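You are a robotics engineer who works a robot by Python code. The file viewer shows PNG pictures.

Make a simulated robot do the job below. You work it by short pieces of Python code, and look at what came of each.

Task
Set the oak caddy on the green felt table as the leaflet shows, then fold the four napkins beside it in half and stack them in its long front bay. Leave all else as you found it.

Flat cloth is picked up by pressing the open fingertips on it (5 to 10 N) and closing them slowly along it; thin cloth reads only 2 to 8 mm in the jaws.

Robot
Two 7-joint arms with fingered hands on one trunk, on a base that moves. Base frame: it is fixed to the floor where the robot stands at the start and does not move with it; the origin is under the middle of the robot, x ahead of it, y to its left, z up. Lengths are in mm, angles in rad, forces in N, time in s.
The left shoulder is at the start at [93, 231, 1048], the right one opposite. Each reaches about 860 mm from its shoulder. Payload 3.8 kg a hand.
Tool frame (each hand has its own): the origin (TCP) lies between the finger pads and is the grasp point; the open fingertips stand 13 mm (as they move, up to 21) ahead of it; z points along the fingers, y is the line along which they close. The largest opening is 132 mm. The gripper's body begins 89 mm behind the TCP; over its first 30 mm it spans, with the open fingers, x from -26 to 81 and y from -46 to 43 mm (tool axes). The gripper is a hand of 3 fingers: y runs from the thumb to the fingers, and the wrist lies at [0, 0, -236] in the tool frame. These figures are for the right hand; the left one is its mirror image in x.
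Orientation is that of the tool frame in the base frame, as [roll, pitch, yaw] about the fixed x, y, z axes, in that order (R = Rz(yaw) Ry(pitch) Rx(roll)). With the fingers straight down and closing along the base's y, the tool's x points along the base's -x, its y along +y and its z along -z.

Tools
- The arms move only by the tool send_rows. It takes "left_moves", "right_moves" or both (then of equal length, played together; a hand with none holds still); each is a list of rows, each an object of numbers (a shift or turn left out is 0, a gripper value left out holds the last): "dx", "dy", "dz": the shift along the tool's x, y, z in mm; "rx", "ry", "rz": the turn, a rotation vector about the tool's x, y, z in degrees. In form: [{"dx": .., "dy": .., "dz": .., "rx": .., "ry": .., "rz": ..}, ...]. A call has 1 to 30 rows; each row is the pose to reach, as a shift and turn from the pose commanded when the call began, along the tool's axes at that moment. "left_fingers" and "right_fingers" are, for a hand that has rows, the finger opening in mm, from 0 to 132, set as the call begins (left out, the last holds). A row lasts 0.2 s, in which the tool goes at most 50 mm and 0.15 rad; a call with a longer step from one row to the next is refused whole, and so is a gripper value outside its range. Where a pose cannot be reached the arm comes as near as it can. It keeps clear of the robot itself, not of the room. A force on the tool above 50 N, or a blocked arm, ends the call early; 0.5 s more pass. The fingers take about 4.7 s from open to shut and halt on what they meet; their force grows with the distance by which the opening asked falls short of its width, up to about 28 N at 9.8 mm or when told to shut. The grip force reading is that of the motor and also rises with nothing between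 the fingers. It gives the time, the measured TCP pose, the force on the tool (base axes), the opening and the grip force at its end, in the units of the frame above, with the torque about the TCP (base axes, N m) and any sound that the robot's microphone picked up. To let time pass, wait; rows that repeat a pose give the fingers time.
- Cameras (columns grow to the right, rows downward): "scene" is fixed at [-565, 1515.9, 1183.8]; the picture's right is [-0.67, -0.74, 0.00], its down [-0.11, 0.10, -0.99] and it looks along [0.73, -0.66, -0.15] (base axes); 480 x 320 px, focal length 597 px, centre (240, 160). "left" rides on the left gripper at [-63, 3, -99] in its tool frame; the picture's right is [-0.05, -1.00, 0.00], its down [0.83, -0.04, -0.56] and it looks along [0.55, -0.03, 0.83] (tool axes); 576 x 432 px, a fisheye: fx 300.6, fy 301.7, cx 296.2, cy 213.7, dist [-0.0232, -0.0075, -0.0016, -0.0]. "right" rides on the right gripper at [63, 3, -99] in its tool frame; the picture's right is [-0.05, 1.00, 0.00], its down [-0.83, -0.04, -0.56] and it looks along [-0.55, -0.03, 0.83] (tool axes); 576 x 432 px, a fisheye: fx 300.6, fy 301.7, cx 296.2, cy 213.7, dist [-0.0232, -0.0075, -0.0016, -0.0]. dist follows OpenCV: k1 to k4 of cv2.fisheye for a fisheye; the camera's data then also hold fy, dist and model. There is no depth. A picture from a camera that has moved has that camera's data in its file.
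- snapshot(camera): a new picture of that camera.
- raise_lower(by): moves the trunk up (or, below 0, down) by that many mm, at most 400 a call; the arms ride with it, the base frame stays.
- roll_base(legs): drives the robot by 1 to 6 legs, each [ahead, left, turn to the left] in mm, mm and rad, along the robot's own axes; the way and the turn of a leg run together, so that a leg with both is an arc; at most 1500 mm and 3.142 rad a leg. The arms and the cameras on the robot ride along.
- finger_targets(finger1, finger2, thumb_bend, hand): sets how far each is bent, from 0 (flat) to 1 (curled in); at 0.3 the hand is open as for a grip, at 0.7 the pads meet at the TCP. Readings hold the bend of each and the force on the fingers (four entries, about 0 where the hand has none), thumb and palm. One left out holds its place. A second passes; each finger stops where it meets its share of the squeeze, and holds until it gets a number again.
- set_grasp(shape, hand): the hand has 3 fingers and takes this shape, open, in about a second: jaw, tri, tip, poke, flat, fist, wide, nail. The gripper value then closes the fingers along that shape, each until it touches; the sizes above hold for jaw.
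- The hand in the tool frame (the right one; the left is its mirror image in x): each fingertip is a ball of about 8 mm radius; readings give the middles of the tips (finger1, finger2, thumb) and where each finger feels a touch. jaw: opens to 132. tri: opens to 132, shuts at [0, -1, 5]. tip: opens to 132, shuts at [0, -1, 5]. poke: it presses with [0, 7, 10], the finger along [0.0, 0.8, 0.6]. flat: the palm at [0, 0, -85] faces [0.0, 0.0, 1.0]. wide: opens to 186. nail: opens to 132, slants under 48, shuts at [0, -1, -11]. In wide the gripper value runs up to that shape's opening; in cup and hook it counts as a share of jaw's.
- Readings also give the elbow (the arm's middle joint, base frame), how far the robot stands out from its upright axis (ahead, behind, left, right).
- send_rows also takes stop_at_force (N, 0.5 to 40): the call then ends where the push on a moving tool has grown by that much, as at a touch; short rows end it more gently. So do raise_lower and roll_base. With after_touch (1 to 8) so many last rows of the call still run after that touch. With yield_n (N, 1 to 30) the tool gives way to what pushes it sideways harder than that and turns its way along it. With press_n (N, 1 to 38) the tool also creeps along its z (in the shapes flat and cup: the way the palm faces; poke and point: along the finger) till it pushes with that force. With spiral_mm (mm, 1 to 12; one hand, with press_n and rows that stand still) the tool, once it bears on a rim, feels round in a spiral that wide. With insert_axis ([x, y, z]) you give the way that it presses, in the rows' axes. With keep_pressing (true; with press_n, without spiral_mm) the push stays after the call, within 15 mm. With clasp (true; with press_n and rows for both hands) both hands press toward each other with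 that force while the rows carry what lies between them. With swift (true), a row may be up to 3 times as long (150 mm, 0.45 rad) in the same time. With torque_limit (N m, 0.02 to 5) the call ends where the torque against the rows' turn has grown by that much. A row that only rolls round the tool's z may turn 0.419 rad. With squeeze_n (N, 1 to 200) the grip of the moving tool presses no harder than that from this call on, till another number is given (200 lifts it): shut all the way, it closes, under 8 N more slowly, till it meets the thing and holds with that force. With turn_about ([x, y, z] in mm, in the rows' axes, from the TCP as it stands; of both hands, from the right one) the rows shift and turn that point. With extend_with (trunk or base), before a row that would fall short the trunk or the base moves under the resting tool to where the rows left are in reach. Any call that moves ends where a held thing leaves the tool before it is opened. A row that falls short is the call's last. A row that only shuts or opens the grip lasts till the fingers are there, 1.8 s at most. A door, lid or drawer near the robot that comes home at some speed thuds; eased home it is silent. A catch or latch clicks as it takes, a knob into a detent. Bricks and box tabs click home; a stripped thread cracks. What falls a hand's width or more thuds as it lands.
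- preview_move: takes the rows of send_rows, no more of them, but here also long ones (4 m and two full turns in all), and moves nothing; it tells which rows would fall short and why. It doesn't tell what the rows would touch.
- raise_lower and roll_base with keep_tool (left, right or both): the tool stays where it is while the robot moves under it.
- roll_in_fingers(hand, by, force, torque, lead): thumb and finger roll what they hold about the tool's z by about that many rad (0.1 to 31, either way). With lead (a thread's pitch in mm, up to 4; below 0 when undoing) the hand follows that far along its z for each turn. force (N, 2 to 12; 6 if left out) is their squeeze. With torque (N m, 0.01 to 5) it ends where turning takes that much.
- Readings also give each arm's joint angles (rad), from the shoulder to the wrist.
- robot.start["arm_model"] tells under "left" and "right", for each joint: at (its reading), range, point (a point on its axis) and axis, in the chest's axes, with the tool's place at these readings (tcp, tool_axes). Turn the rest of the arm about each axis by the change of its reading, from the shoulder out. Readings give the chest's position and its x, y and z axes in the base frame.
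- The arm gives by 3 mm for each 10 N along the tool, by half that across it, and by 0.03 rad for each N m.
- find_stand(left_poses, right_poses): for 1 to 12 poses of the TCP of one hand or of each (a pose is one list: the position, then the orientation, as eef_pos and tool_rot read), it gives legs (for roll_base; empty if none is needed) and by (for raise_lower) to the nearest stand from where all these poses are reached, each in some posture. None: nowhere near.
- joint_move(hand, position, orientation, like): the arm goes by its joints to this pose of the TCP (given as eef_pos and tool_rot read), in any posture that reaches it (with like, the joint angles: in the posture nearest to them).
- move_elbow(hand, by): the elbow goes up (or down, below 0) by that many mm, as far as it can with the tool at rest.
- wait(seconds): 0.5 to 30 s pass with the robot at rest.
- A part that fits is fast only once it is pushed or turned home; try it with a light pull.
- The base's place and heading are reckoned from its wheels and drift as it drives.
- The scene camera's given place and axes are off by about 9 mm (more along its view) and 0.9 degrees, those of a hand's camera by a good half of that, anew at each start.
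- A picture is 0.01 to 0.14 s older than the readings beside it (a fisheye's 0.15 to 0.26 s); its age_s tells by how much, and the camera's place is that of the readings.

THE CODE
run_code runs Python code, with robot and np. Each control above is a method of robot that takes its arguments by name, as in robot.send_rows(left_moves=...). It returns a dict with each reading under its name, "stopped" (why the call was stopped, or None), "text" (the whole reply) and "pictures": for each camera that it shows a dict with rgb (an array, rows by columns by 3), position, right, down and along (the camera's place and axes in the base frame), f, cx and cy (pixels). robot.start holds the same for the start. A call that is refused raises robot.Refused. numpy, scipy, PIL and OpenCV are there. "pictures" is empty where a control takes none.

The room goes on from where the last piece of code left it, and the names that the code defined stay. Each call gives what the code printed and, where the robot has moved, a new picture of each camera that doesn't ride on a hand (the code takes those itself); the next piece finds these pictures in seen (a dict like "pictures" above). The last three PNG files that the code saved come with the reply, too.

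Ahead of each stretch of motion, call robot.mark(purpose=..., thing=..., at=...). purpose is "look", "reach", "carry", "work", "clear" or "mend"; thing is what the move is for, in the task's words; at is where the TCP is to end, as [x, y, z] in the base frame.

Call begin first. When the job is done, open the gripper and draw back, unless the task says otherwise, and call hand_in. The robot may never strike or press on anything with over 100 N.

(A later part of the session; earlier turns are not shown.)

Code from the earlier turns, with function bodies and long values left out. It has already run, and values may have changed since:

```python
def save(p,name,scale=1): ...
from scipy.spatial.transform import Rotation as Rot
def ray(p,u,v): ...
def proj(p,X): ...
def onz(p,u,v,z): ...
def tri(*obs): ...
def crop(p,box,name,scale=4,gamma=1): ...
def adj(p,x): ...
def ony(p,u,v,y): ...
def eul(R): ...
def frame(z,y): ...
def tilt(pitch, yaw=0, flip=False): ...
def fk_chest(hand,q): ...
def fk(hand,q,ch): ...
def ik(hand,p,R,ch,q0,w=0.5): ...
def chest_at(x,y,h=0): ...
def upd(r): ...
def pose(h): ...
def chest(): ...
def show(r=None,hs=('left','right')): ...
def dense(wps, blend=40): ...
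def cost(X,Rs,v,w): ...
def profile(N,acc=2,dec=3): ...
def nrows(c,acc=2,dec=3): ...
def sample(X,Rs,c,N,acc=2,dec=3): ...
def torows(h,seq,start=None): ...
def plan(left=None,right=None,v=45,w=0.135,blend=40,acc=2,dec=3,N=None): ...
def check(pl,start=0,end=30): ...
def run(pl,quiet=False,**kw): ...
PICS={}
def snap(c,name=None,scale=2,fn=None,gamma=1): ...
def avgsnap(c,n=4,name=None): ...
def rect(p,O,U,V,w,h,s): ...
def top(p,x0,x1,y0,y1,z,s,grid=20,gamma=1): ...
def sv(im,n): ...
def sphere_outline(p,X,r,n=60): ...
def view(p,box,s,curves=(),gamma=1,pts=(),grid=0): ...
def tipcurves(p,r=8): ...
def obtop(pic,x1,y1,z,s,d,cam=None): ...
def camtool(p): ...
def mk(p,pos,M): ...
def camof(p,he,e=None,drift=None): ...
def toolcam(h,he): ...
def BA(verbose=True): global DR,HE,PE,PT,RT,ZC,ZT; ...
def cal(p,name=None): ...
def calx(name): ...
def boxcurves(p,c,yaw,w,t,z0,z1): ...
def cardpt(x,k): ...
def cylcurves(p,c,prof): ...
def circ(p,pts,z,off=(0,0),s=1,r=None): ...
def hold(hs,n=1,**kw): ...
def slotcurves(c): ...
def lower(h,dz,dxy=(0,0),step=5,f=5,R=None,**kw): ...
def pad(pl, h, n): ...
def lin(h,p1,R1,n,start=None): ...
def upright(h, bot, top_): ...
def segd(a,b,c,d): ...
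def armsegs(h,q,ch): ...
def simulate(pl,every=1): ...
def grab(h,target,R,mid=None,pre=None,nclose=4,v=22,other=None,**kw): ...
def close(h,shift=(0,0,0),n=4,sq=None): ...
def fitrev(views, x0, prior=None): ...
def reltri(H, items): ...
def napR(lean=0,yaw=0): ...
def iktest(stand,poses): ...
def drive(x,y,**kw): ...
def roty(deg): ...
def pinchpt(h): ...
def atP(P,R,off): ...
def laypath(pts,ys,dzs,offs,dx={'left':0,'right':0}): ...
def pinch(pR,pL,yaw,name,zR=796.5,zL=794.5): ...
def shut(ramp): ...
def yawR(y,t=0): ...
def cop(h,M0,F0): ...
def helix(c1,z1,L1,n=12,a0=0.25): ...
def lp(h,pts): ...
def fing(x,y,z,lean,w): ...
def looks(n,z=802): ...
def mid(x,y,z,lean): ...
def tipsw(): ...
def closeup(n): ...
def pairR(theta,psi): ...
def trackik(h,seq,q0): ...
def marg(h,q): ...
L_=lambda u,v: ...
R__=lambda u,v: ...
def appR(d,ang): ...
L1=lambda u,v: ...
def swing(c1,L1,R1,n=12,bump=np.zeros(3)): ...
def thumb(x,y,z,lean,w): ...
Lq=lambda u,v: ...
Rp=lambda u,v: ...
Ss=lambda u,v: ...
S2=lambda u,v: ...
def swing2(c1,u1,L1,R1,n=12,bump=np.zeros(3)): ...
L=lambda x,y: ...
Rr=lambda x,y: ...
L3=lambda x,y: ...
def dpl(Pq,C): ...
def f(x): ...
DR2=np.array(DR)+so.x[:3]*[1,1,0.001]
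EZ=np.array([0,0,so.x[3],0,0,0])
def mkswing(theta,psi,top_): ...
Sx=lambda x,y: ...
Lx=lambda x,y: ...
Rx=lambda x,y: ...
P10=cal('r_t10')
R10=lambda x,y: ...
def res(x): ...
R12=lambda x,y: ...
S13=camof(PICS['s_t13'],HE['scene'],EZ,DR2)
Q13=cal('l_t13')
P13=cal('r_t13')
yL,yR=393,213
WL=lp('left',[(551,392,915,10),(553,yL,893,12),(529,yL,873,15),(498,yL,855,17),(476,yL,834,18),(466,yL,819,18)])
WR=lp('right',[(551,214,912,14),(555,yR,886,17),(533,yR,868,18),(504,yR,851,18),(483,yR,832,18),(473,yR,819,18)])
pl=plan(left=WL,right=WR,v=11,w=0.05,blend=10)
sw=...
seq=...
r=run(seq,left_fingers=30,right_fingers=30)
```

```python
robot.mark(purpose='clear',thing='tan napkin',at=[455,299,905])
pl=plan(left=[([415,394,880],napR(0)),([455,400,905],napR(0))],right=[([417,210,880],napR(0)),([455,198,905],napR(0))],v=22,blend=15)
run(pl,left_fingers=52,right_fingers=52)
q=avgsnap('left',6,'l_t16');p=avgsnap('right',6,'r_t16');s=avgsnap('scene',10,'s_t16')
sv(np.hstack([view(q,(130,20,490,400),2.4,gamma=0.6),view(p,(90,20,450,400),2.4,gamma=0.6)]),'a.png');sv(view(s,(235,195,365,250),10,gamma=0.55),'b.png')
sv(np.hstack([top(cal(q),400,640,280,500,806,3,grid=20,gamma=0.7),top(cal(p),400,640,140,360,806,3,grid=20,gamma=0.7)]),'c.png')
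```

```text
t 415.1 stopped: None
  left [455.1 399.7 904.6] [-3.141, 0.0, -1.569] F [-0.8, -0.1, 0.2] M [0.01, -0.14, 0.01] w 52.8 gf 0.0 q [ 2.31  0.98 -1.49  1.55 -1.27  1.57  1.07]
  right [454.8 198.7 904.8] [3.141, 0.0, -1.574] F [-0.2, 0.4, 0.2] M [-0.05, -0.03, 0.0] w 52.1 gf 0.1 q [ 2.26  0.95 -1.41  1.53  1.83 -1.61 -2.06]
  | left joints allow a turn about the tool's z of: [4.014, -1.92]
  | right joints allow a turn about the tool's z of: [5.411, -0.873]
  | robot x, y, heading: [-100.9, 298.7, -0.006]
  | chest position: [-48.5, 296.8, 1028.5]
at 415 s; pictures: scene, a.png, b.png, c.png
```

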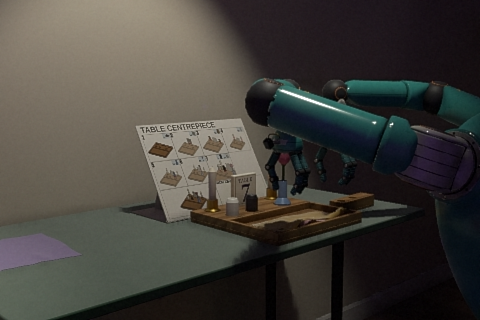

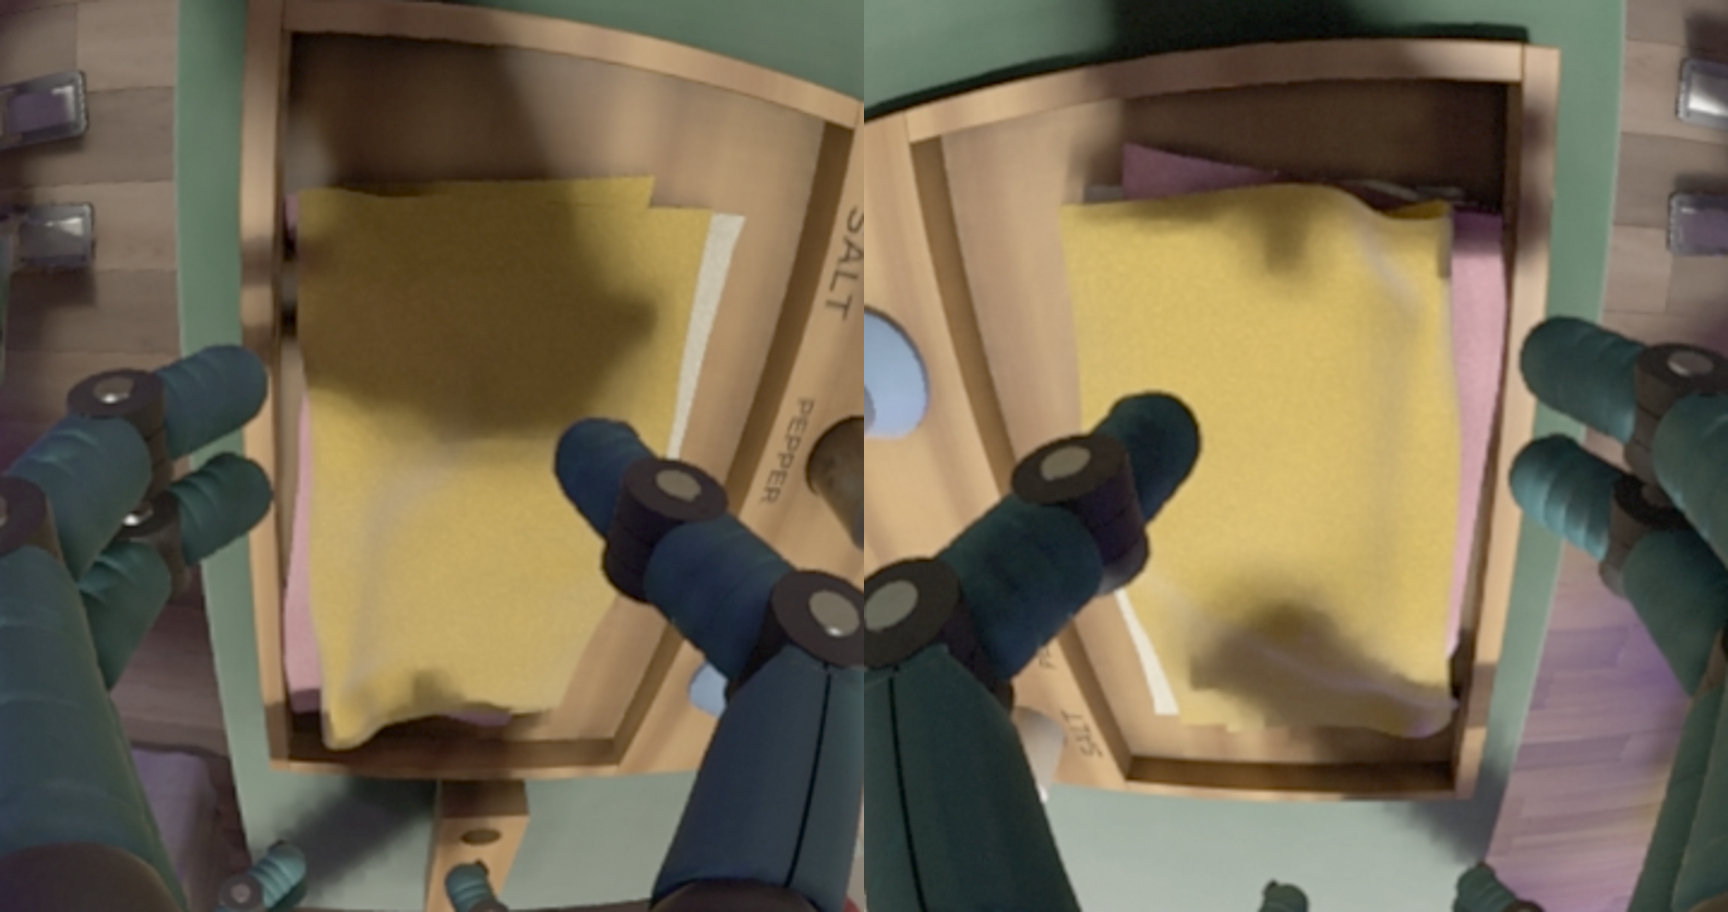

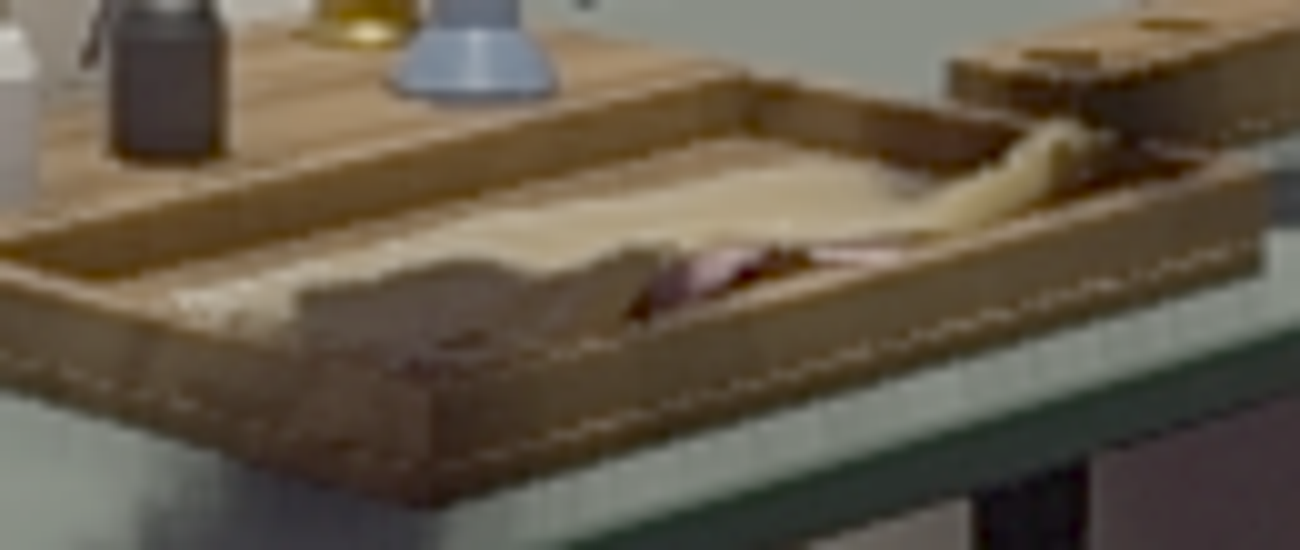

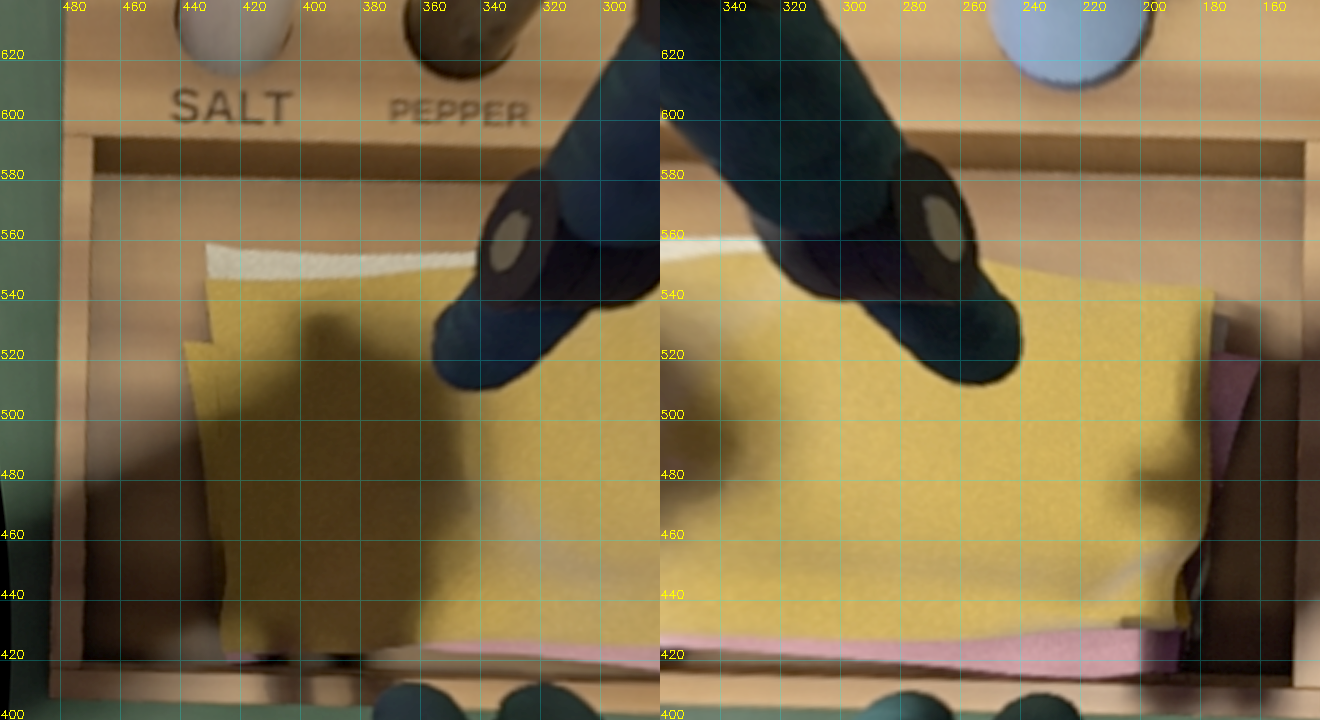

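```python
S16=camof(PICS['s_t16'],HE['scene'],EZ,DR2);Q16=cal('l_t16');P16=cal('r_t16')
print('curl',tri((Q16,271.7,331.7),(S16,341.5,207.2)),tri((Q16,271.7,331.7),(P16,328,110)))
print('bulge',[ (lambda o,d:o+d*(xx-o[0])/d[0])(*ray(S16,235+650/10,195+247/10)).round(0) for xx in (425,435)])
sv(view(PICS['r_t16'],(270,80,370,170),11,gamma=0.6),'a.png')
sv(np.hstack([view(PICS['l_t8'],(20,0,300,160),3.3,gamma=0.7),view(PICS['r_t8'],(300,60,560,220),3.3,gamma=0.7)]),'b.png')
sv(view(PICS['r_t16'],(100,300,480,432),4,gamma=0.7),'c.png')
```

```text
curl (array([437.08, 192.8 , 826.64]), [1.1, 1.1]) (array([436.64, 184.21, 819.74]), [0.5, 0.5])
bulge [array([425., 384., 827.]), array([435., 372., 823.])]
at 415 s; pictures: a.png, b.png, c.png
```

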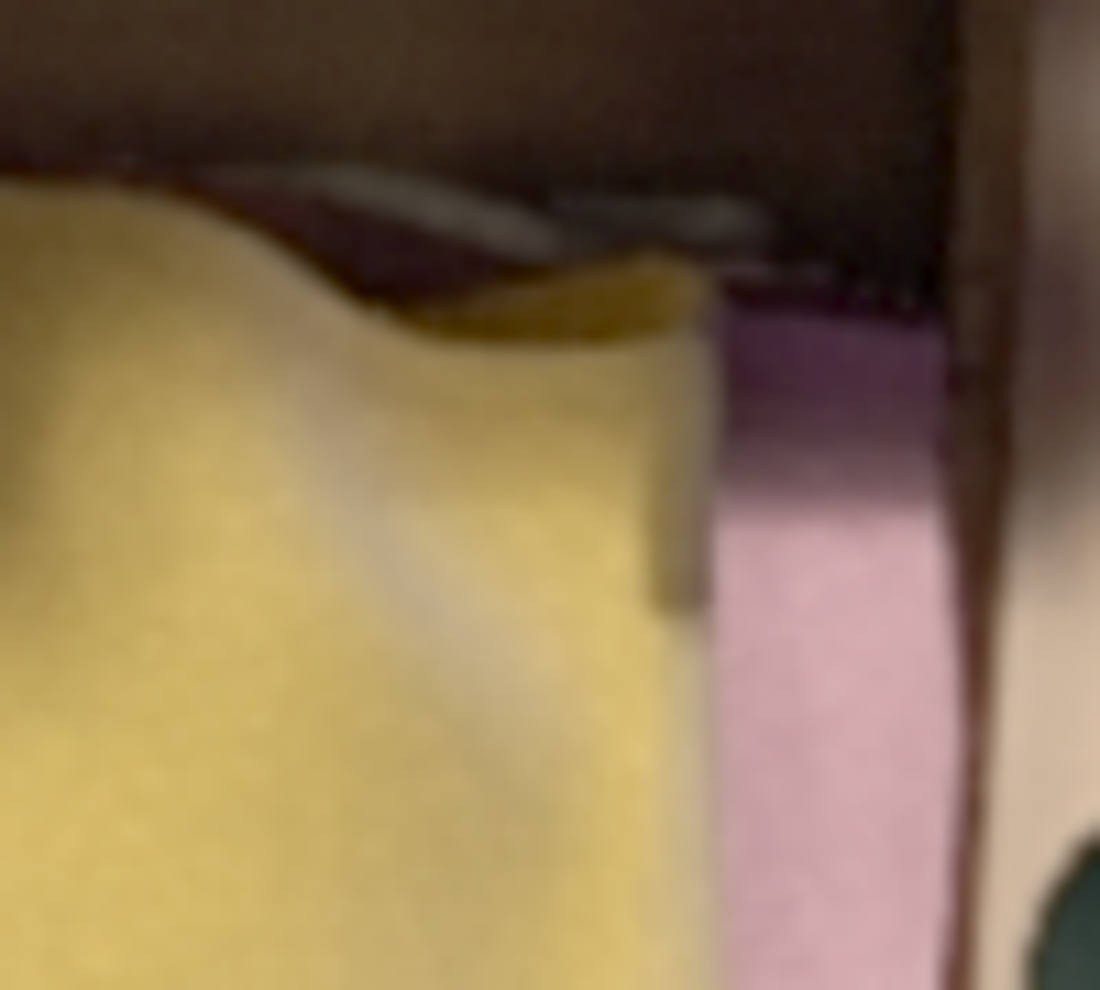

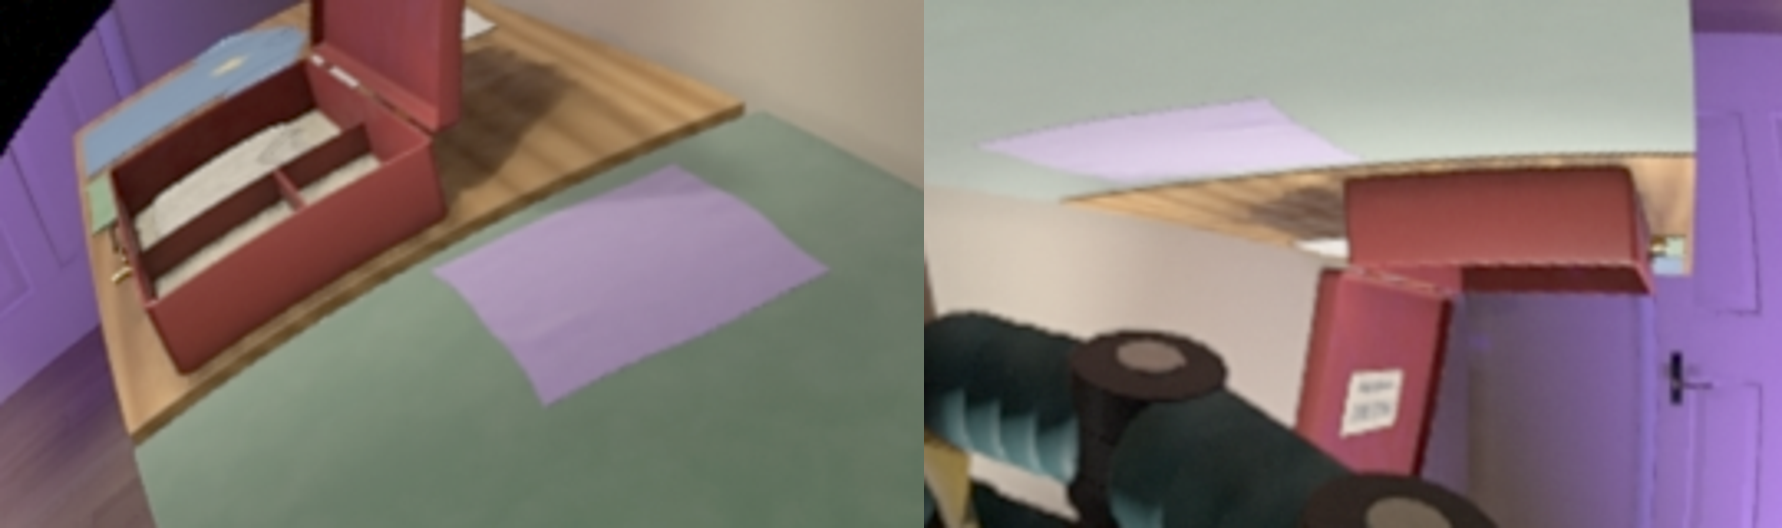

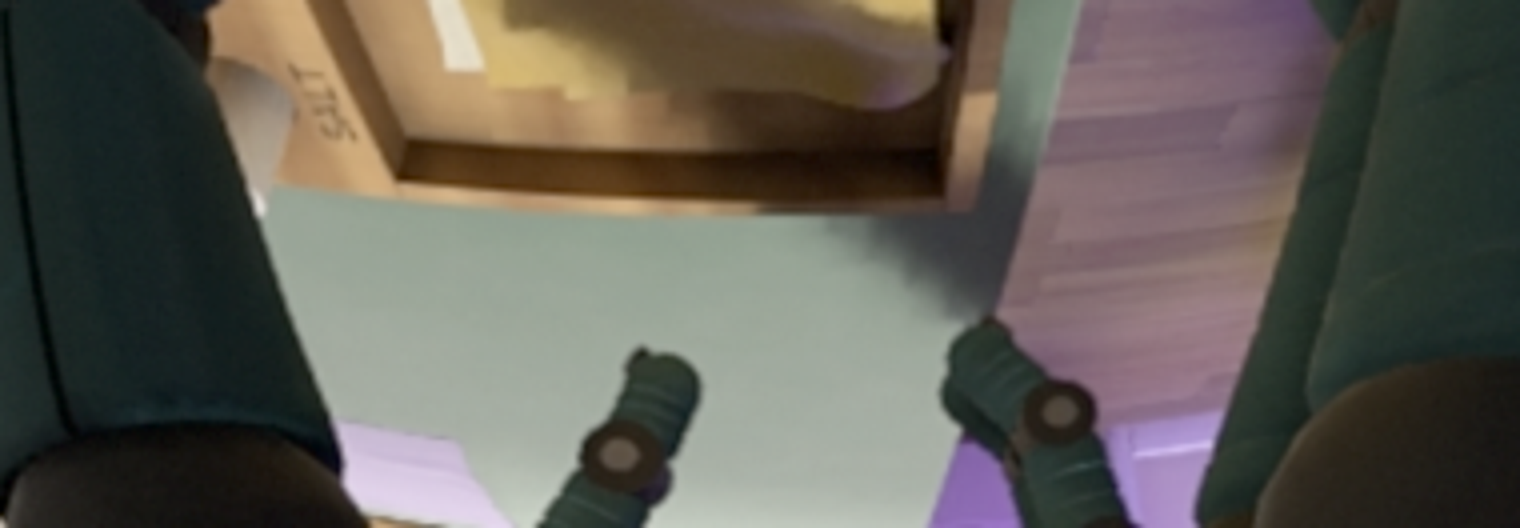

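```python
Q8=cal('l_t8');P8=cal('r_t8')
Lx=lambda x,y:(20+x/3.3,y/3.3);Rx=lambda x,y:(300+(x-924)/3.3,60+y/3.3)
for n,a,b in[('bot front',(185,372),(1630,168)),('bot hinge',(445,218),(1345,180)),('top front',(150,305),(1638,260)),('top hinge',(432,137),(1352,263)),('lid low',(460,120),(1322,270)),('nap nr',(545,407),(1268,98)),('nap fr',(830,268),(975,147)),('side tbl',(745,104),(1062,200))]:
    print(n,tri((Q8,*Lx(*a)),(P8,*Rx(*b))))
for a in[(545,407),(830,268),(672,165),(432,270),(135,450),(760,112)]: print(onz(Q8,*Lx(*a),781).round())
sv(np.hstack([view(PICS['r_t9'],(360,60,576,300),3.5,gamma=0.7),view(PICS['r_t10'],(360,60,576,300),3.5,gamma=0.7)]),'a.png')
sv(np.hstack([view(PICS['r_t6'],(160,300,460,432),3,gamma=0.7),view(PICS['r_t2'],(0,150,300,282),3,gamma=0.7)]),'b.png')
print([k for k in PICS][:200])
```

```text
bot front (array([ 470.7 , 1200.35,  776.38]), [11.7, 11.7])
bot hinge (array([ 756.57, 1166.07,  783.6 ]), [16.7, 16.7])
top front (array([ 470.15, 1197.19,  861.16]), [11.3, 11.3])
top hinge (array([ 769.06, 1193.  ,  861.96]), [12.7, 12.7])
lid low (array([ 797.62, 1182.83,  869.31]), [14.1, 14.1])
nap nr (array([686.13, 848.92, 779.16]), [11.3, 11.3])
nap fr (array([936.33, 825.11, 781.42]), [12.7, 12.7])
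side tbl (array([1097.36, 1142.1 ,  773.78]), [16.5, 16.5])
[677. 855. 781.]
[929. 836. 781.]
[ 944. 1082.  781.]
[ 697. 1106.  781.]
[ 388. 1136.  781.]
[1076. 1115.  781.]
['L1', 'R1', 'R2', 'S0', 'L0', 'R0', 'R3', 'L2', 'R4', 'L3', 'R5', 'L4', 'R6', 'L5', 'R7', 'L6', 'R8', 'L7', 'L8', 'R9', 'L9', 'R10', 'R11', 'L10', 'R12', 'R13', 'L11', 'L12', 'L13', 'L14', 'S1', 'L15', 'S2', 'L16', 'S3', 'R14', 'L17', 'R15', 'L18', 'L19', 'S4', 'L20', 'S5', 'L21', 'S6', 'L22', 'S7', 'R16', 'L23', 'S8', 'R17', 'S9', 'R18', 'S10', 'R19', 'R20', 'R21', 'R22', 'S11', 'R23', 'S12', 'R24', 'S13', 'R25', 'R26', 'R27', 'R28', 'S14', 'L24', 'R29', 'S15', 'L25', 'R30', 'S16', 'R31', 'R32', 'R33', 'R34', 'S17', 'L26', 'R35', 'S18', 'L27', 'R36', 'L28', 'S19', 'R37', 'L29', 'R38', 'L30', 'R39', 'L31', 'S20', 'R40', 'L32', 'S21', 'R41', 'L33', 'S22', 'R42', 'L34', 'S23', 'R43', 'L35', 'S24', 'R44', 'L36', 'S25', 'R45', 'L37', 'S26', 'R46', 'L38', 'S27', 'R47', 'L39', 'R48', 'L40', 'R49', 'L41', 'R50', 'L42', 'pk_r0', 'pk_l0', 'pk_s0', 'pk_r1', 'pk_r2', 'pk_l2', 'pk_r3', 'pk_l3', 'pk_r4', 'pk_l4', 'pk_l5', 'pk_l6', 'pk_l7', 'pk_r7', 'pk_l8', 'pk_r8', 'pk_s8', 'pk_l9', 'pk_r9', 'pk_s9', 'pk_l10', 'pk_r10', 'pk_s10', 'pk_l11', 'pk_r11', 'pk_s11', 'pk_l12', 'pk_r12', 'pk_s12', 'pk_l13', 'pk_r13', 'pk_s13', 'pk_l14', 'pk_r14', 'pk_s14', 'l15', 'r15', 's15', 'l16', 'r16', 's16', 'l17', 'r17', 's17', 'l18', 'r18', 's18', 'l19', 'r19', 's19', 'l20', 'r20', 's20', 'l21', 'r21', 's21', 'l22', 'r22', 's22', 'l23', 'r23', 's23', 'l24', 'r24', 's24', 'l25', 'r25', 's25', 'l26', 'r26', 's26', 'l27', 'r27', 's27', 'l28', 'r28', 's28', 'l29']
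at 415 s; pictures: a.png, b.png
```

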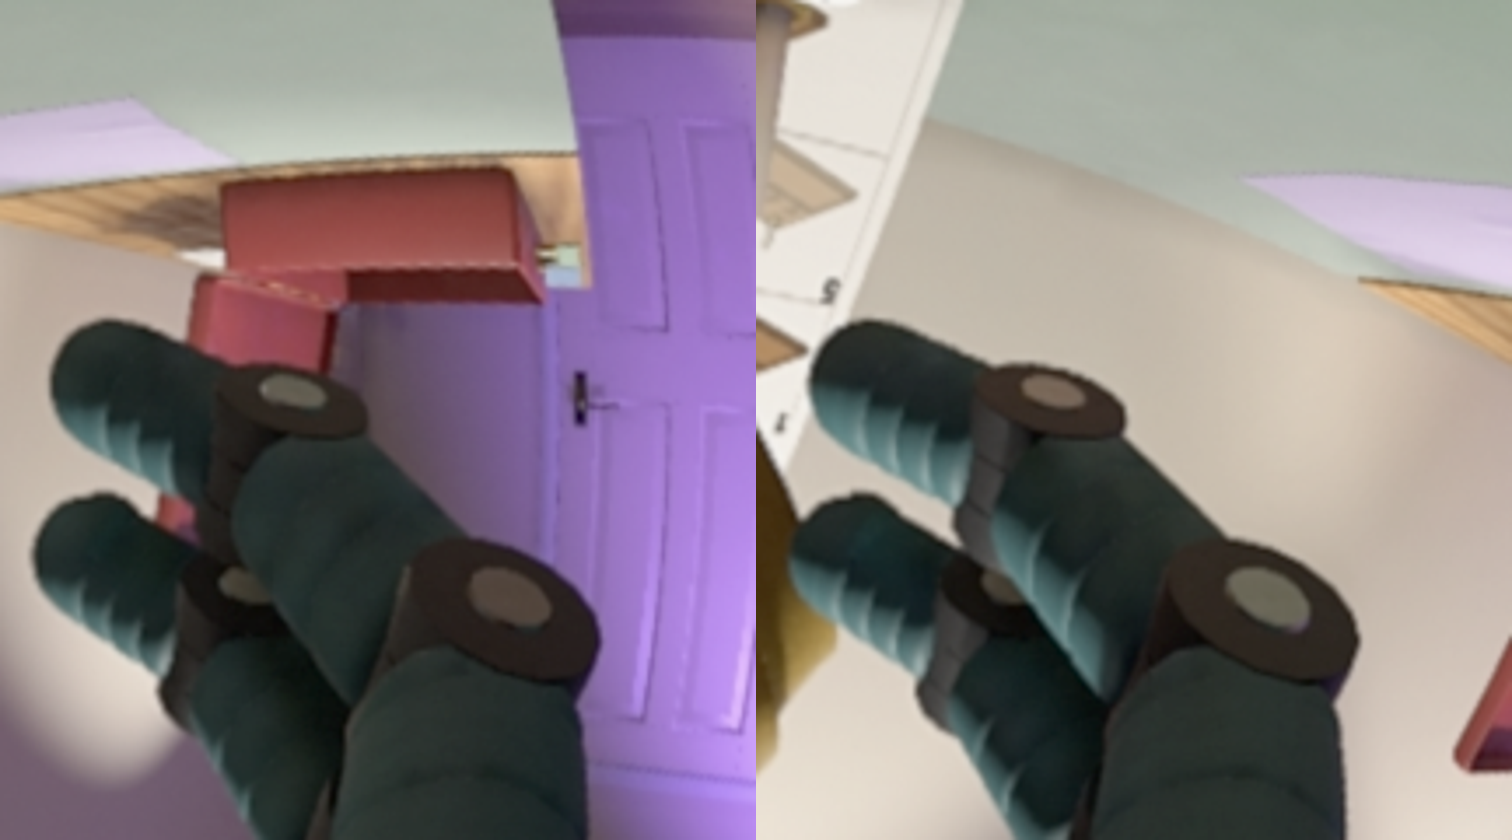

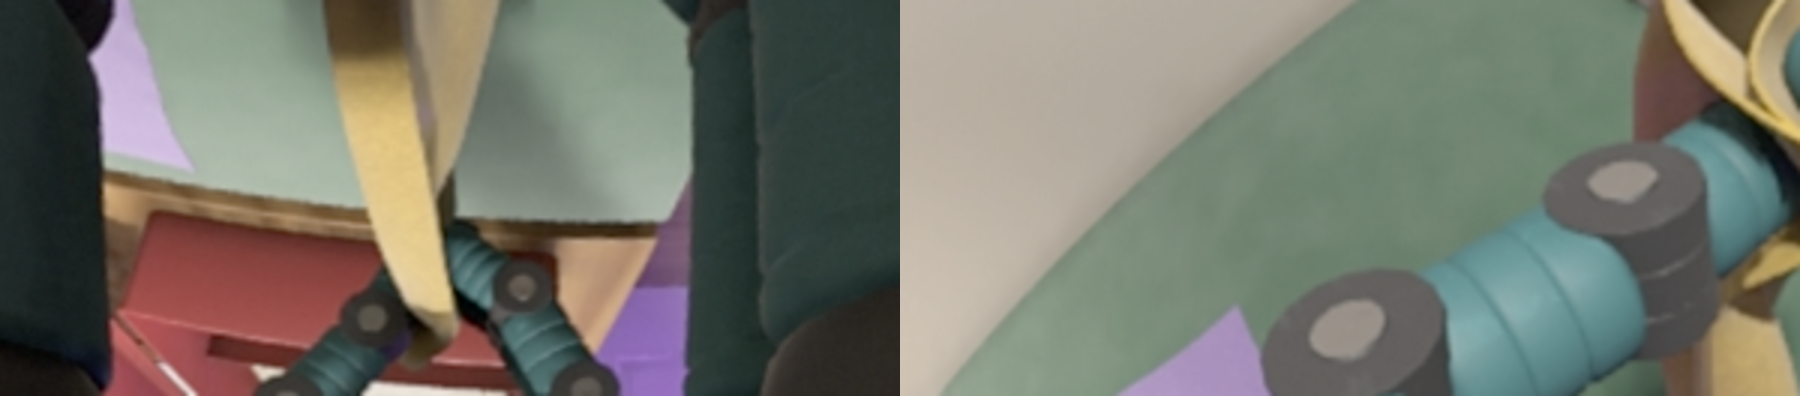

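```python
P6=cal('r_t6');R6=lambda x,y:(160+x/3,300+y/3)
for z in(781,790):
    print(z,'l8',[onz(Q8,*Lx(*a),z).round().tolist() for a in[(185,372),(445,218),(135,440),(745,108)]])
    print(z,'r6',[onz(P6,*R6(*a),z).round().tolist() for a in[(555,256),(152,213),(655,238),(192,170),(668,222)]])
print('tri r6/l8',tri((P6,*R6(152,213)),(Q8,*Lx(445,218))),tri((P6,*R6(555,256)),(Q8,*Lx(185,372))),tri((P6,*R6(192,170)),(Q8,*Lx(432,270))))
for yy in(1170,1190):
    print('lid top',ony(P10,562.6,279.4,yy).round(),'lid low',ony(P8,*Rx(1322,270),yy).round(),ony(P8,*Rx(1297,428),yy).round(),ony(P8,*Rx(1352,263),yy).round(),ony(Q8,*Lx(460,120),yy).round(),ony(Q8,*Lx(463,5),yy).round())
sv(view(PICS['r_t10'],(476,180,576,330),7,gamma=0.7),'a.png')
```

```text
781 l8 [[460.0, 1201.0, 781.0], [746.0, 1186.0, 781.0], [391.0, 1151.0, 781.0], [1072.0, 1136.0, 781.0]]
781 r6 [[463.0, 1197.0, 781.0], [761.0, 1195.0, 781.0], [396.0, 1165.0, 781.0], [706.0, 1107.0, 781.0], [392.0, 1138.0, 781.0]]
790 l8 [[460.0, 1184.0, 790.0], [741.0, 1169.0, 790.0], [393.0, 1135.0, 790.0], [1061.0, 1120.0, 790.0]]
790 r6 [[464.0, 1176.0, 790.0], [752.0, 1174.0, 790.0], [400.0, 1145.0, 790.0], [700.0, 1089.0, 790.0], [396.0, 1119.0, 790.0]]
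tri r6/l8 (array([ 726.94, 1116.85,  816.16]), [2.2, 2.2]) (array([ 459.86, 1221.96,  770.2 ]), [0.9, 0.9]) (array([ 684.86, 1054.18,  809.38]), [2.4, 2.4])
lid top [ 849. 1170. 1150.] lid low [ 807. 1170.  866.] [ 839. 1170. 1026.] [ 773. 1170.  861.] [ 779. 1170.  881.] [ 803. 1170.  992.]
lid top [ 861. 1190. 1154.] lid low [ 816. 1190.  865.] [ 848. 1190. 1027.] [ 781. 1190.  859.] [ 786. 1190.  872.] [ 811. 1190.  986.]
at 415 s; pictures: a.png
```

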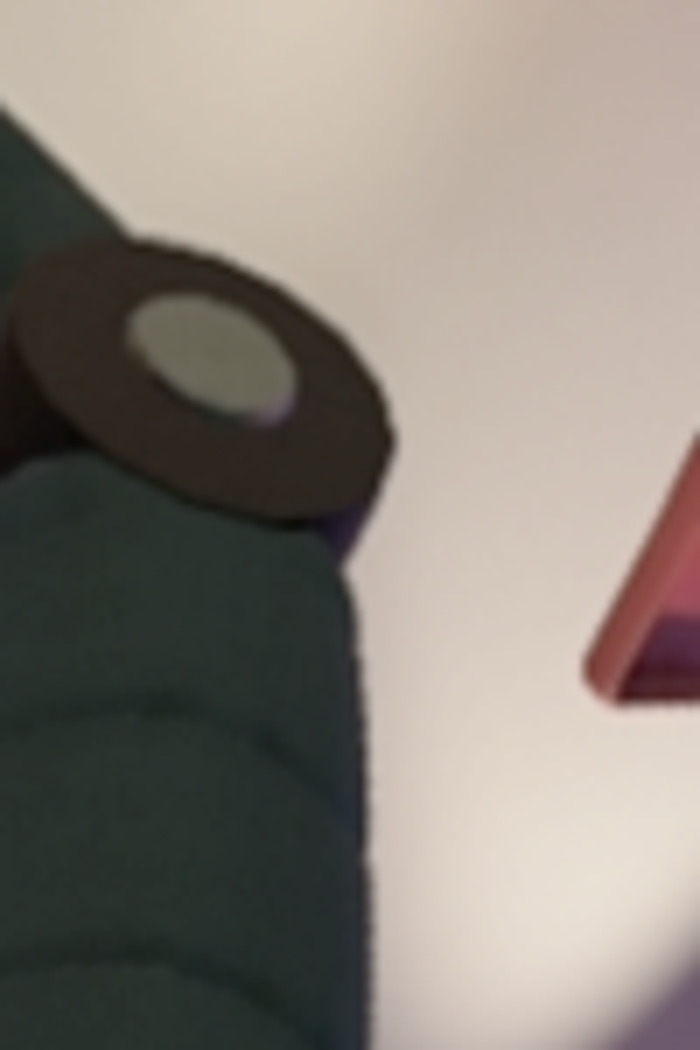

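```python
robot.mark(purpose='reach',thing='purple napkin',at=[726,946,905])
drive(170,945)
q=avgsnap('left',8,'l_p0');p=avgsnap('right',8,'r_p0');s=avgsnap('scene',4,'s_p0')
sv(np.hstack([view(q,(0,0,576,432),1.5,gamma=0.7),view(p,(0,0,576,432),1.5,gamma=0.7)]),'a.png')
sv(top(cal(q),640,980,900,1240,781,3.4,grid=20,gamma=0.8),'b.png');sv(top(cal(p),640,980,800,1240,781,2.8,grid=20,gamma=0.8),'c.png')
```

```text
t 421.1 stopped: None
  left [ 726.2 1035.3  904.9] [-3.141, 0.002, -1.567] F [-0.6, -0.1, 0.4] M [0.01, -0.1, 0.01] w 52.8 gf 0.1 q [ 2.31  0.99 -1.49  1.55 -1.27  1.57  1.07]
  right [726.2 834.  904.6] [-3.14, 0.0, -1.574] F [-0.4, 0.0, 0.3] M [0.0, -0.06, 0.0] w 52.1 gf 0.2 q [ 2.26  0.95 -1.41  1.53  1.83 -1.61 -2.06]
  | robot x, y, heading: [175.0, 932.6, -0.008]
  | chest position: [223.0, 932.3, 1028.5]
at 421 s; pictures: scene, a.png, b.png, c.png
```

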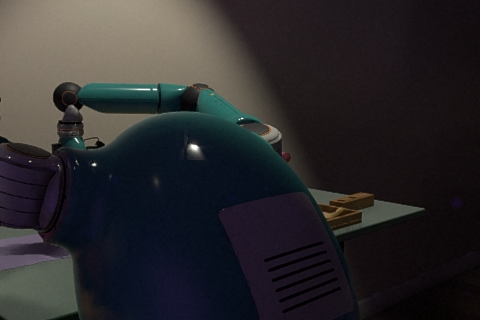

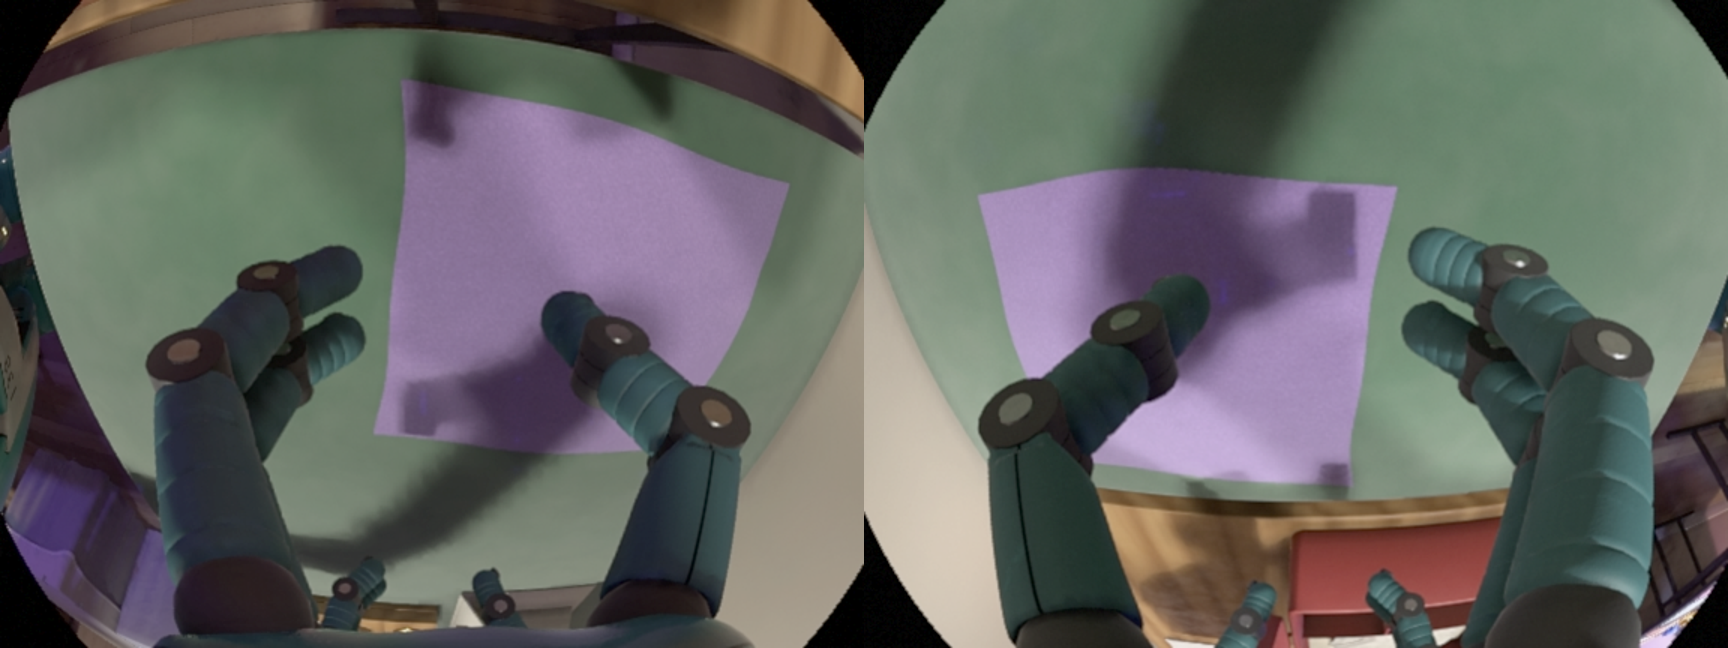

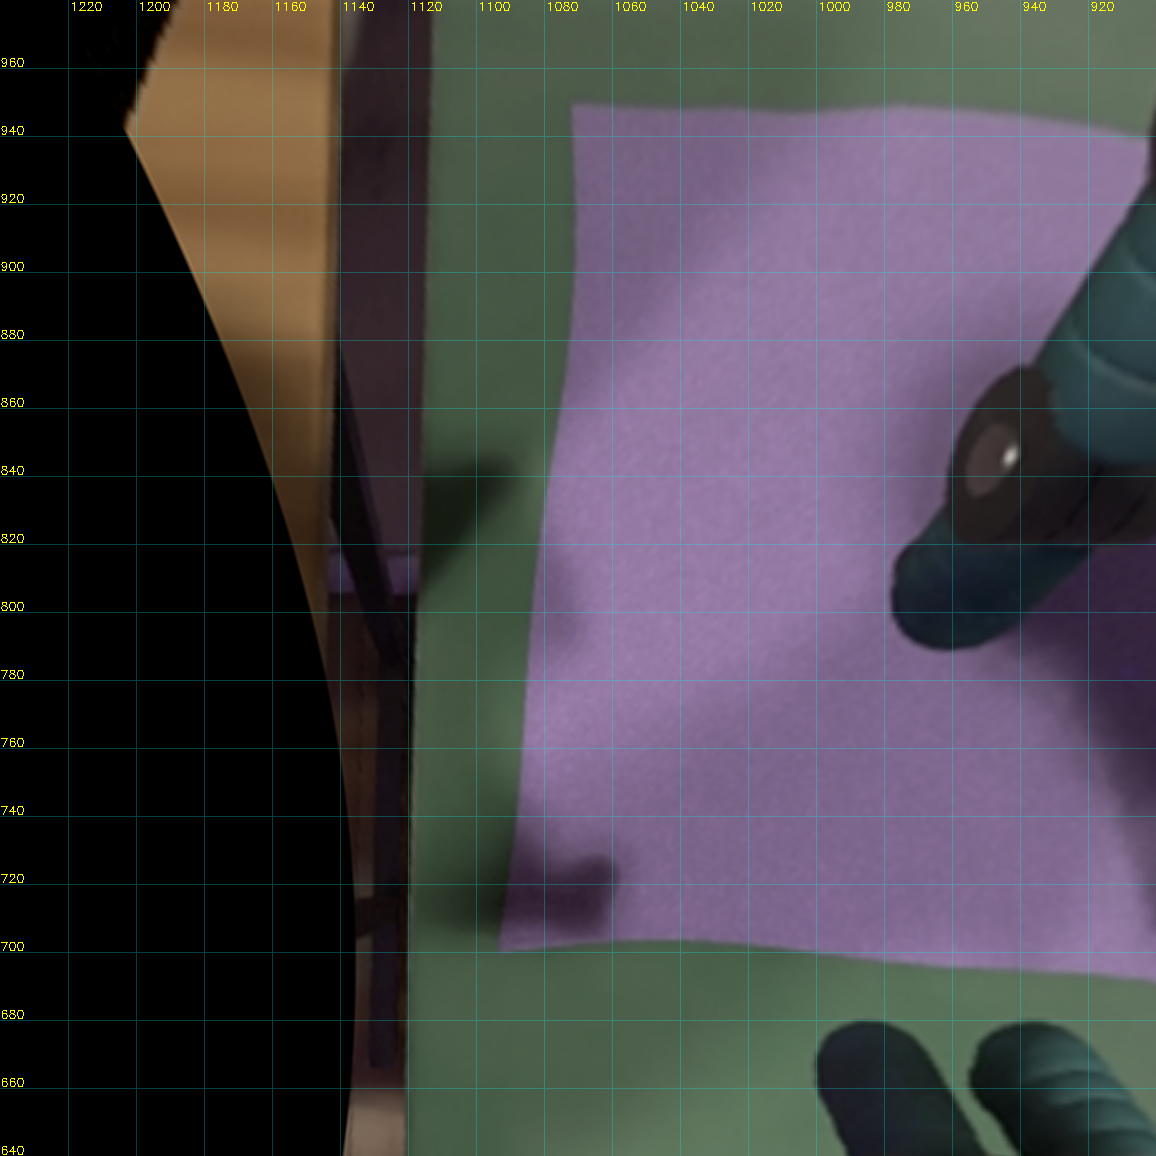

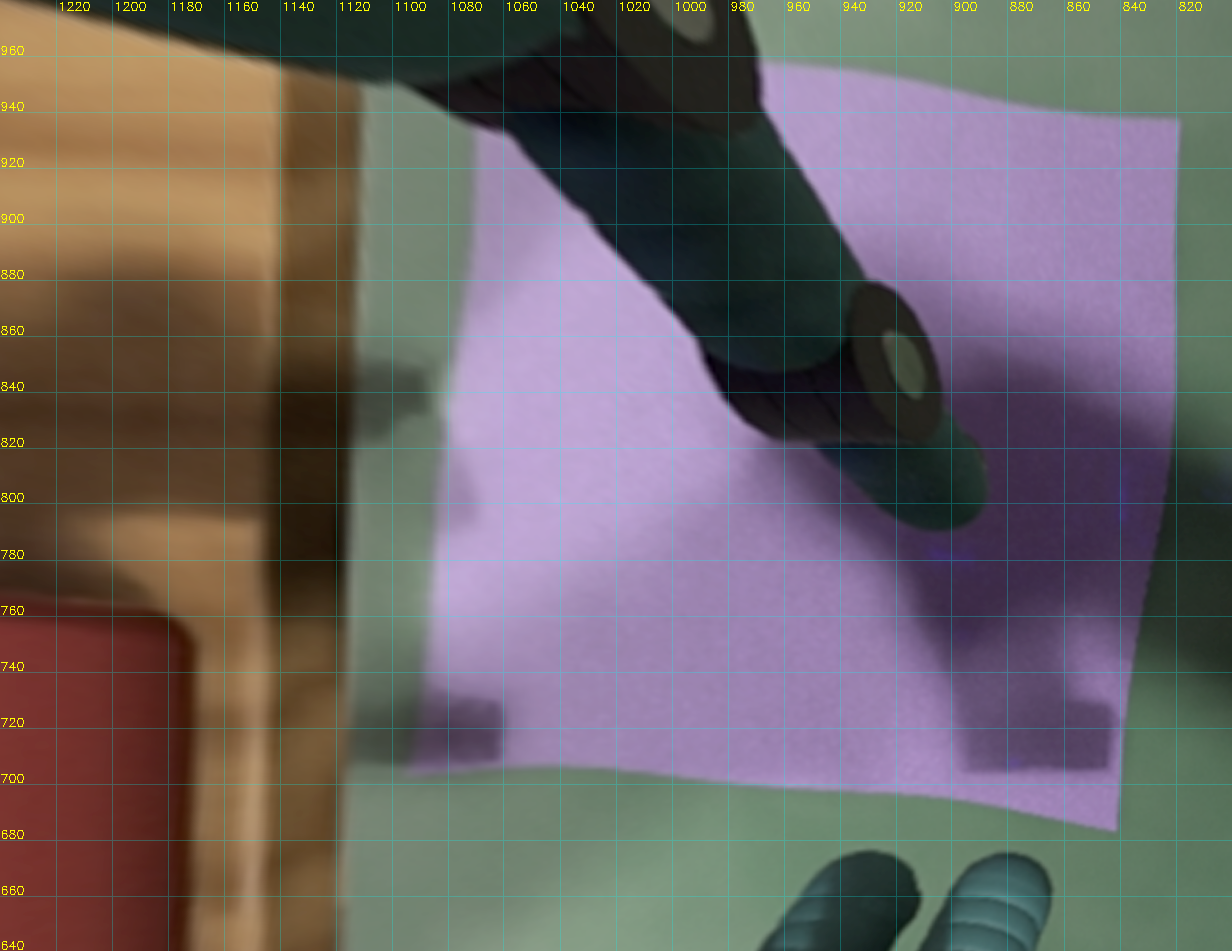

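```python
ks=[k for k in PICS][200:];print(ks)
for k in ks:
    p=PICS[k]
    if 'tool' in p and 600<p['tool'][0][1]<900 and p['tool'][0][2]<850: print(k,p['tool'][0].round(1),p['tips'].round(1).tolist())
```

```text
['r29', 'l30', 'r30', 'l31', 'r31', 'l32', 'r32', 's32', 'l33', 'r33', 's33', 'l34', 'r34', 's34', 'l35', 'r35', 's35', 'l36', 'r36', 's36', 'l37', 'r37', 'l38', 'r38', 's38', 'l39', 'r39', 'l40', 'r40', 'l41', 'r41', 'l42', 'r42', 's42', 's_t0', 'l_t0', 'r_t0', 's_t1', 'l_t1', 'r_t1', 's_t2', 'l_t2', 'r_t2', 'l_t3', 'r_t3', 'l_t4', 'r_t4', 'l_t5', 'r_t5', 's_t6', 'l_t6', 'r_t6', 's_t7', 'l_t7', 'r_t7', 's_t8', 'l_t8', 'r_t8', 's_t9', 'l_t9', 'r_t9', 's_t10', 'l_t10', 'r_t10', 's_t11', 'l_t11', 'r_t11', 's_t12', 'l_t12', 'r_t12', 's_t13', 'l_t13', 'r_t13', 'l_t14', 'r_t14', 's_t14', 'l_t15', 'r_t15', 's_t15', 'l_t16', 'r_t16', 's_t16', 'l_p0', 'r_p0', 's_p0']
l39 [811.9 792.5 791.5] [[-12.5, 33.5, 5.0], [12.6, 34.4, 4.8], [-0.1, -34.8, 4.0]]
l40 [811.8 791.8 792.1] [[-11.9, 20.7, 6.2], [12.5, 20.0, 5.1], [0.9, -19.3, 4.2]]
l41 [821.5 791.5 792.5] [[-12.3, 9.2, 6.2], [11.7, 8.2, 6.0], [0.2, -6.9, 3.3]]
at 421 s; pictures: none, as the robot has not moved
```

```python
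for k in ['l38','r38','l39','r39','l40','r40','l41','r41','l42','r42']:
    p=PICS[k];print(k,p['tool'][0].round(1),p['tips'].round(1).tolist(),Rot.from_matrix(p['tool'][1]).as_euler('xyz').round(3))
yl=PICS['l39']['tool'][0][1];yr=PICS['r39']['tool'][0][1]
sv(np.hstack([top(cal(k),660,970,yl-60,yl+70,781,3,grid=20,gamma=0.7) for k in['l38','l39','l40','l41']]),'a.png')
sv(np.hstack([top(cal(k),660,970,yr-70,yr+60,781,3,grid=20,gamma=0.7) for k in['r38','r39','r40','r41']]),'b.png')
sv(np.vstack([np.hstack([view(PICS[h+k],(130,70,460,330),1.7,gamma=0.6) for k in['39','40','41']]) for h in'lr']),'c.png')
```

```text
l38 [655.6 817.9 903.5] [[-12.5, 33.5, 5.0], [12.6, 34.4, 4.8], [-0.1, -34.8, 4.0]] [-3.14 -0.   -1.58]
r38 [654.8 615.7 905.1] [[11.0, 33.3, 5.2], [-12.4, 35.4, 5.3], [-0.2, -35.4, 4.7]] [-3.14 -0.   -1.58]
l39 [811.9 792.5 791.5] [[-12.5, 33.5, 5.0], [12.6, 34.4, 4.8], [-0.1, -34.8, 4.0]] [ 3.13  0.   -1.59]
r39 [813.5 587.1 794.5] [[11.0, 33.3, 5.2], [-12.4, 35.4, 5.3], [-0.2, -35.4, 4.7]] [ 3.13 -0.   -1.59]
l40 [811.8 791.8 792.1] [[-11.9, 20.7, 6.2], [12.5, 20.0, 5.1], [0.9, -19.3, 4.2]] [ 3.12  0.   -1.59]
r40 [813.5 587.3 792.4] [[12.1, 10.7, 3.3], [-11.2, 8.6, 2.5], [-0.6, -6.5, 0.6]] [ 3.13 -0.   -1.59]
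l41 [821.5 791.5 792.5] [[-12.3, 9.2, 6.2], [11.7, 8.2, 6.0], [0.2, -6.9, 3.3]] [ 3.12  0.   -1.59]
r41 [813.5 587.7 793.2] [[11.8, 9.1, 3.1], [-12.4, 8.4, 3.6], [0.7, -6.5, 1.4]] [ 3.13 -0.   -1.59]
l42 [728.6 819.6 939.6] [[-12.1, 4.9, 4.0], [12.1, 5.8, 5.1], [-0.1, -3.6, 2.8]] [-3.03 -0.   -1.57]
r42 [729.  619.4 945.3] [[12.5, 8.2, 4.4], [-11.9, 7.0, 4.2], [-0.6, -4.8, 1.4]] [-3.04  0.   -1.57]
at 421 s; pictures: a.png, b.png, c.png
```

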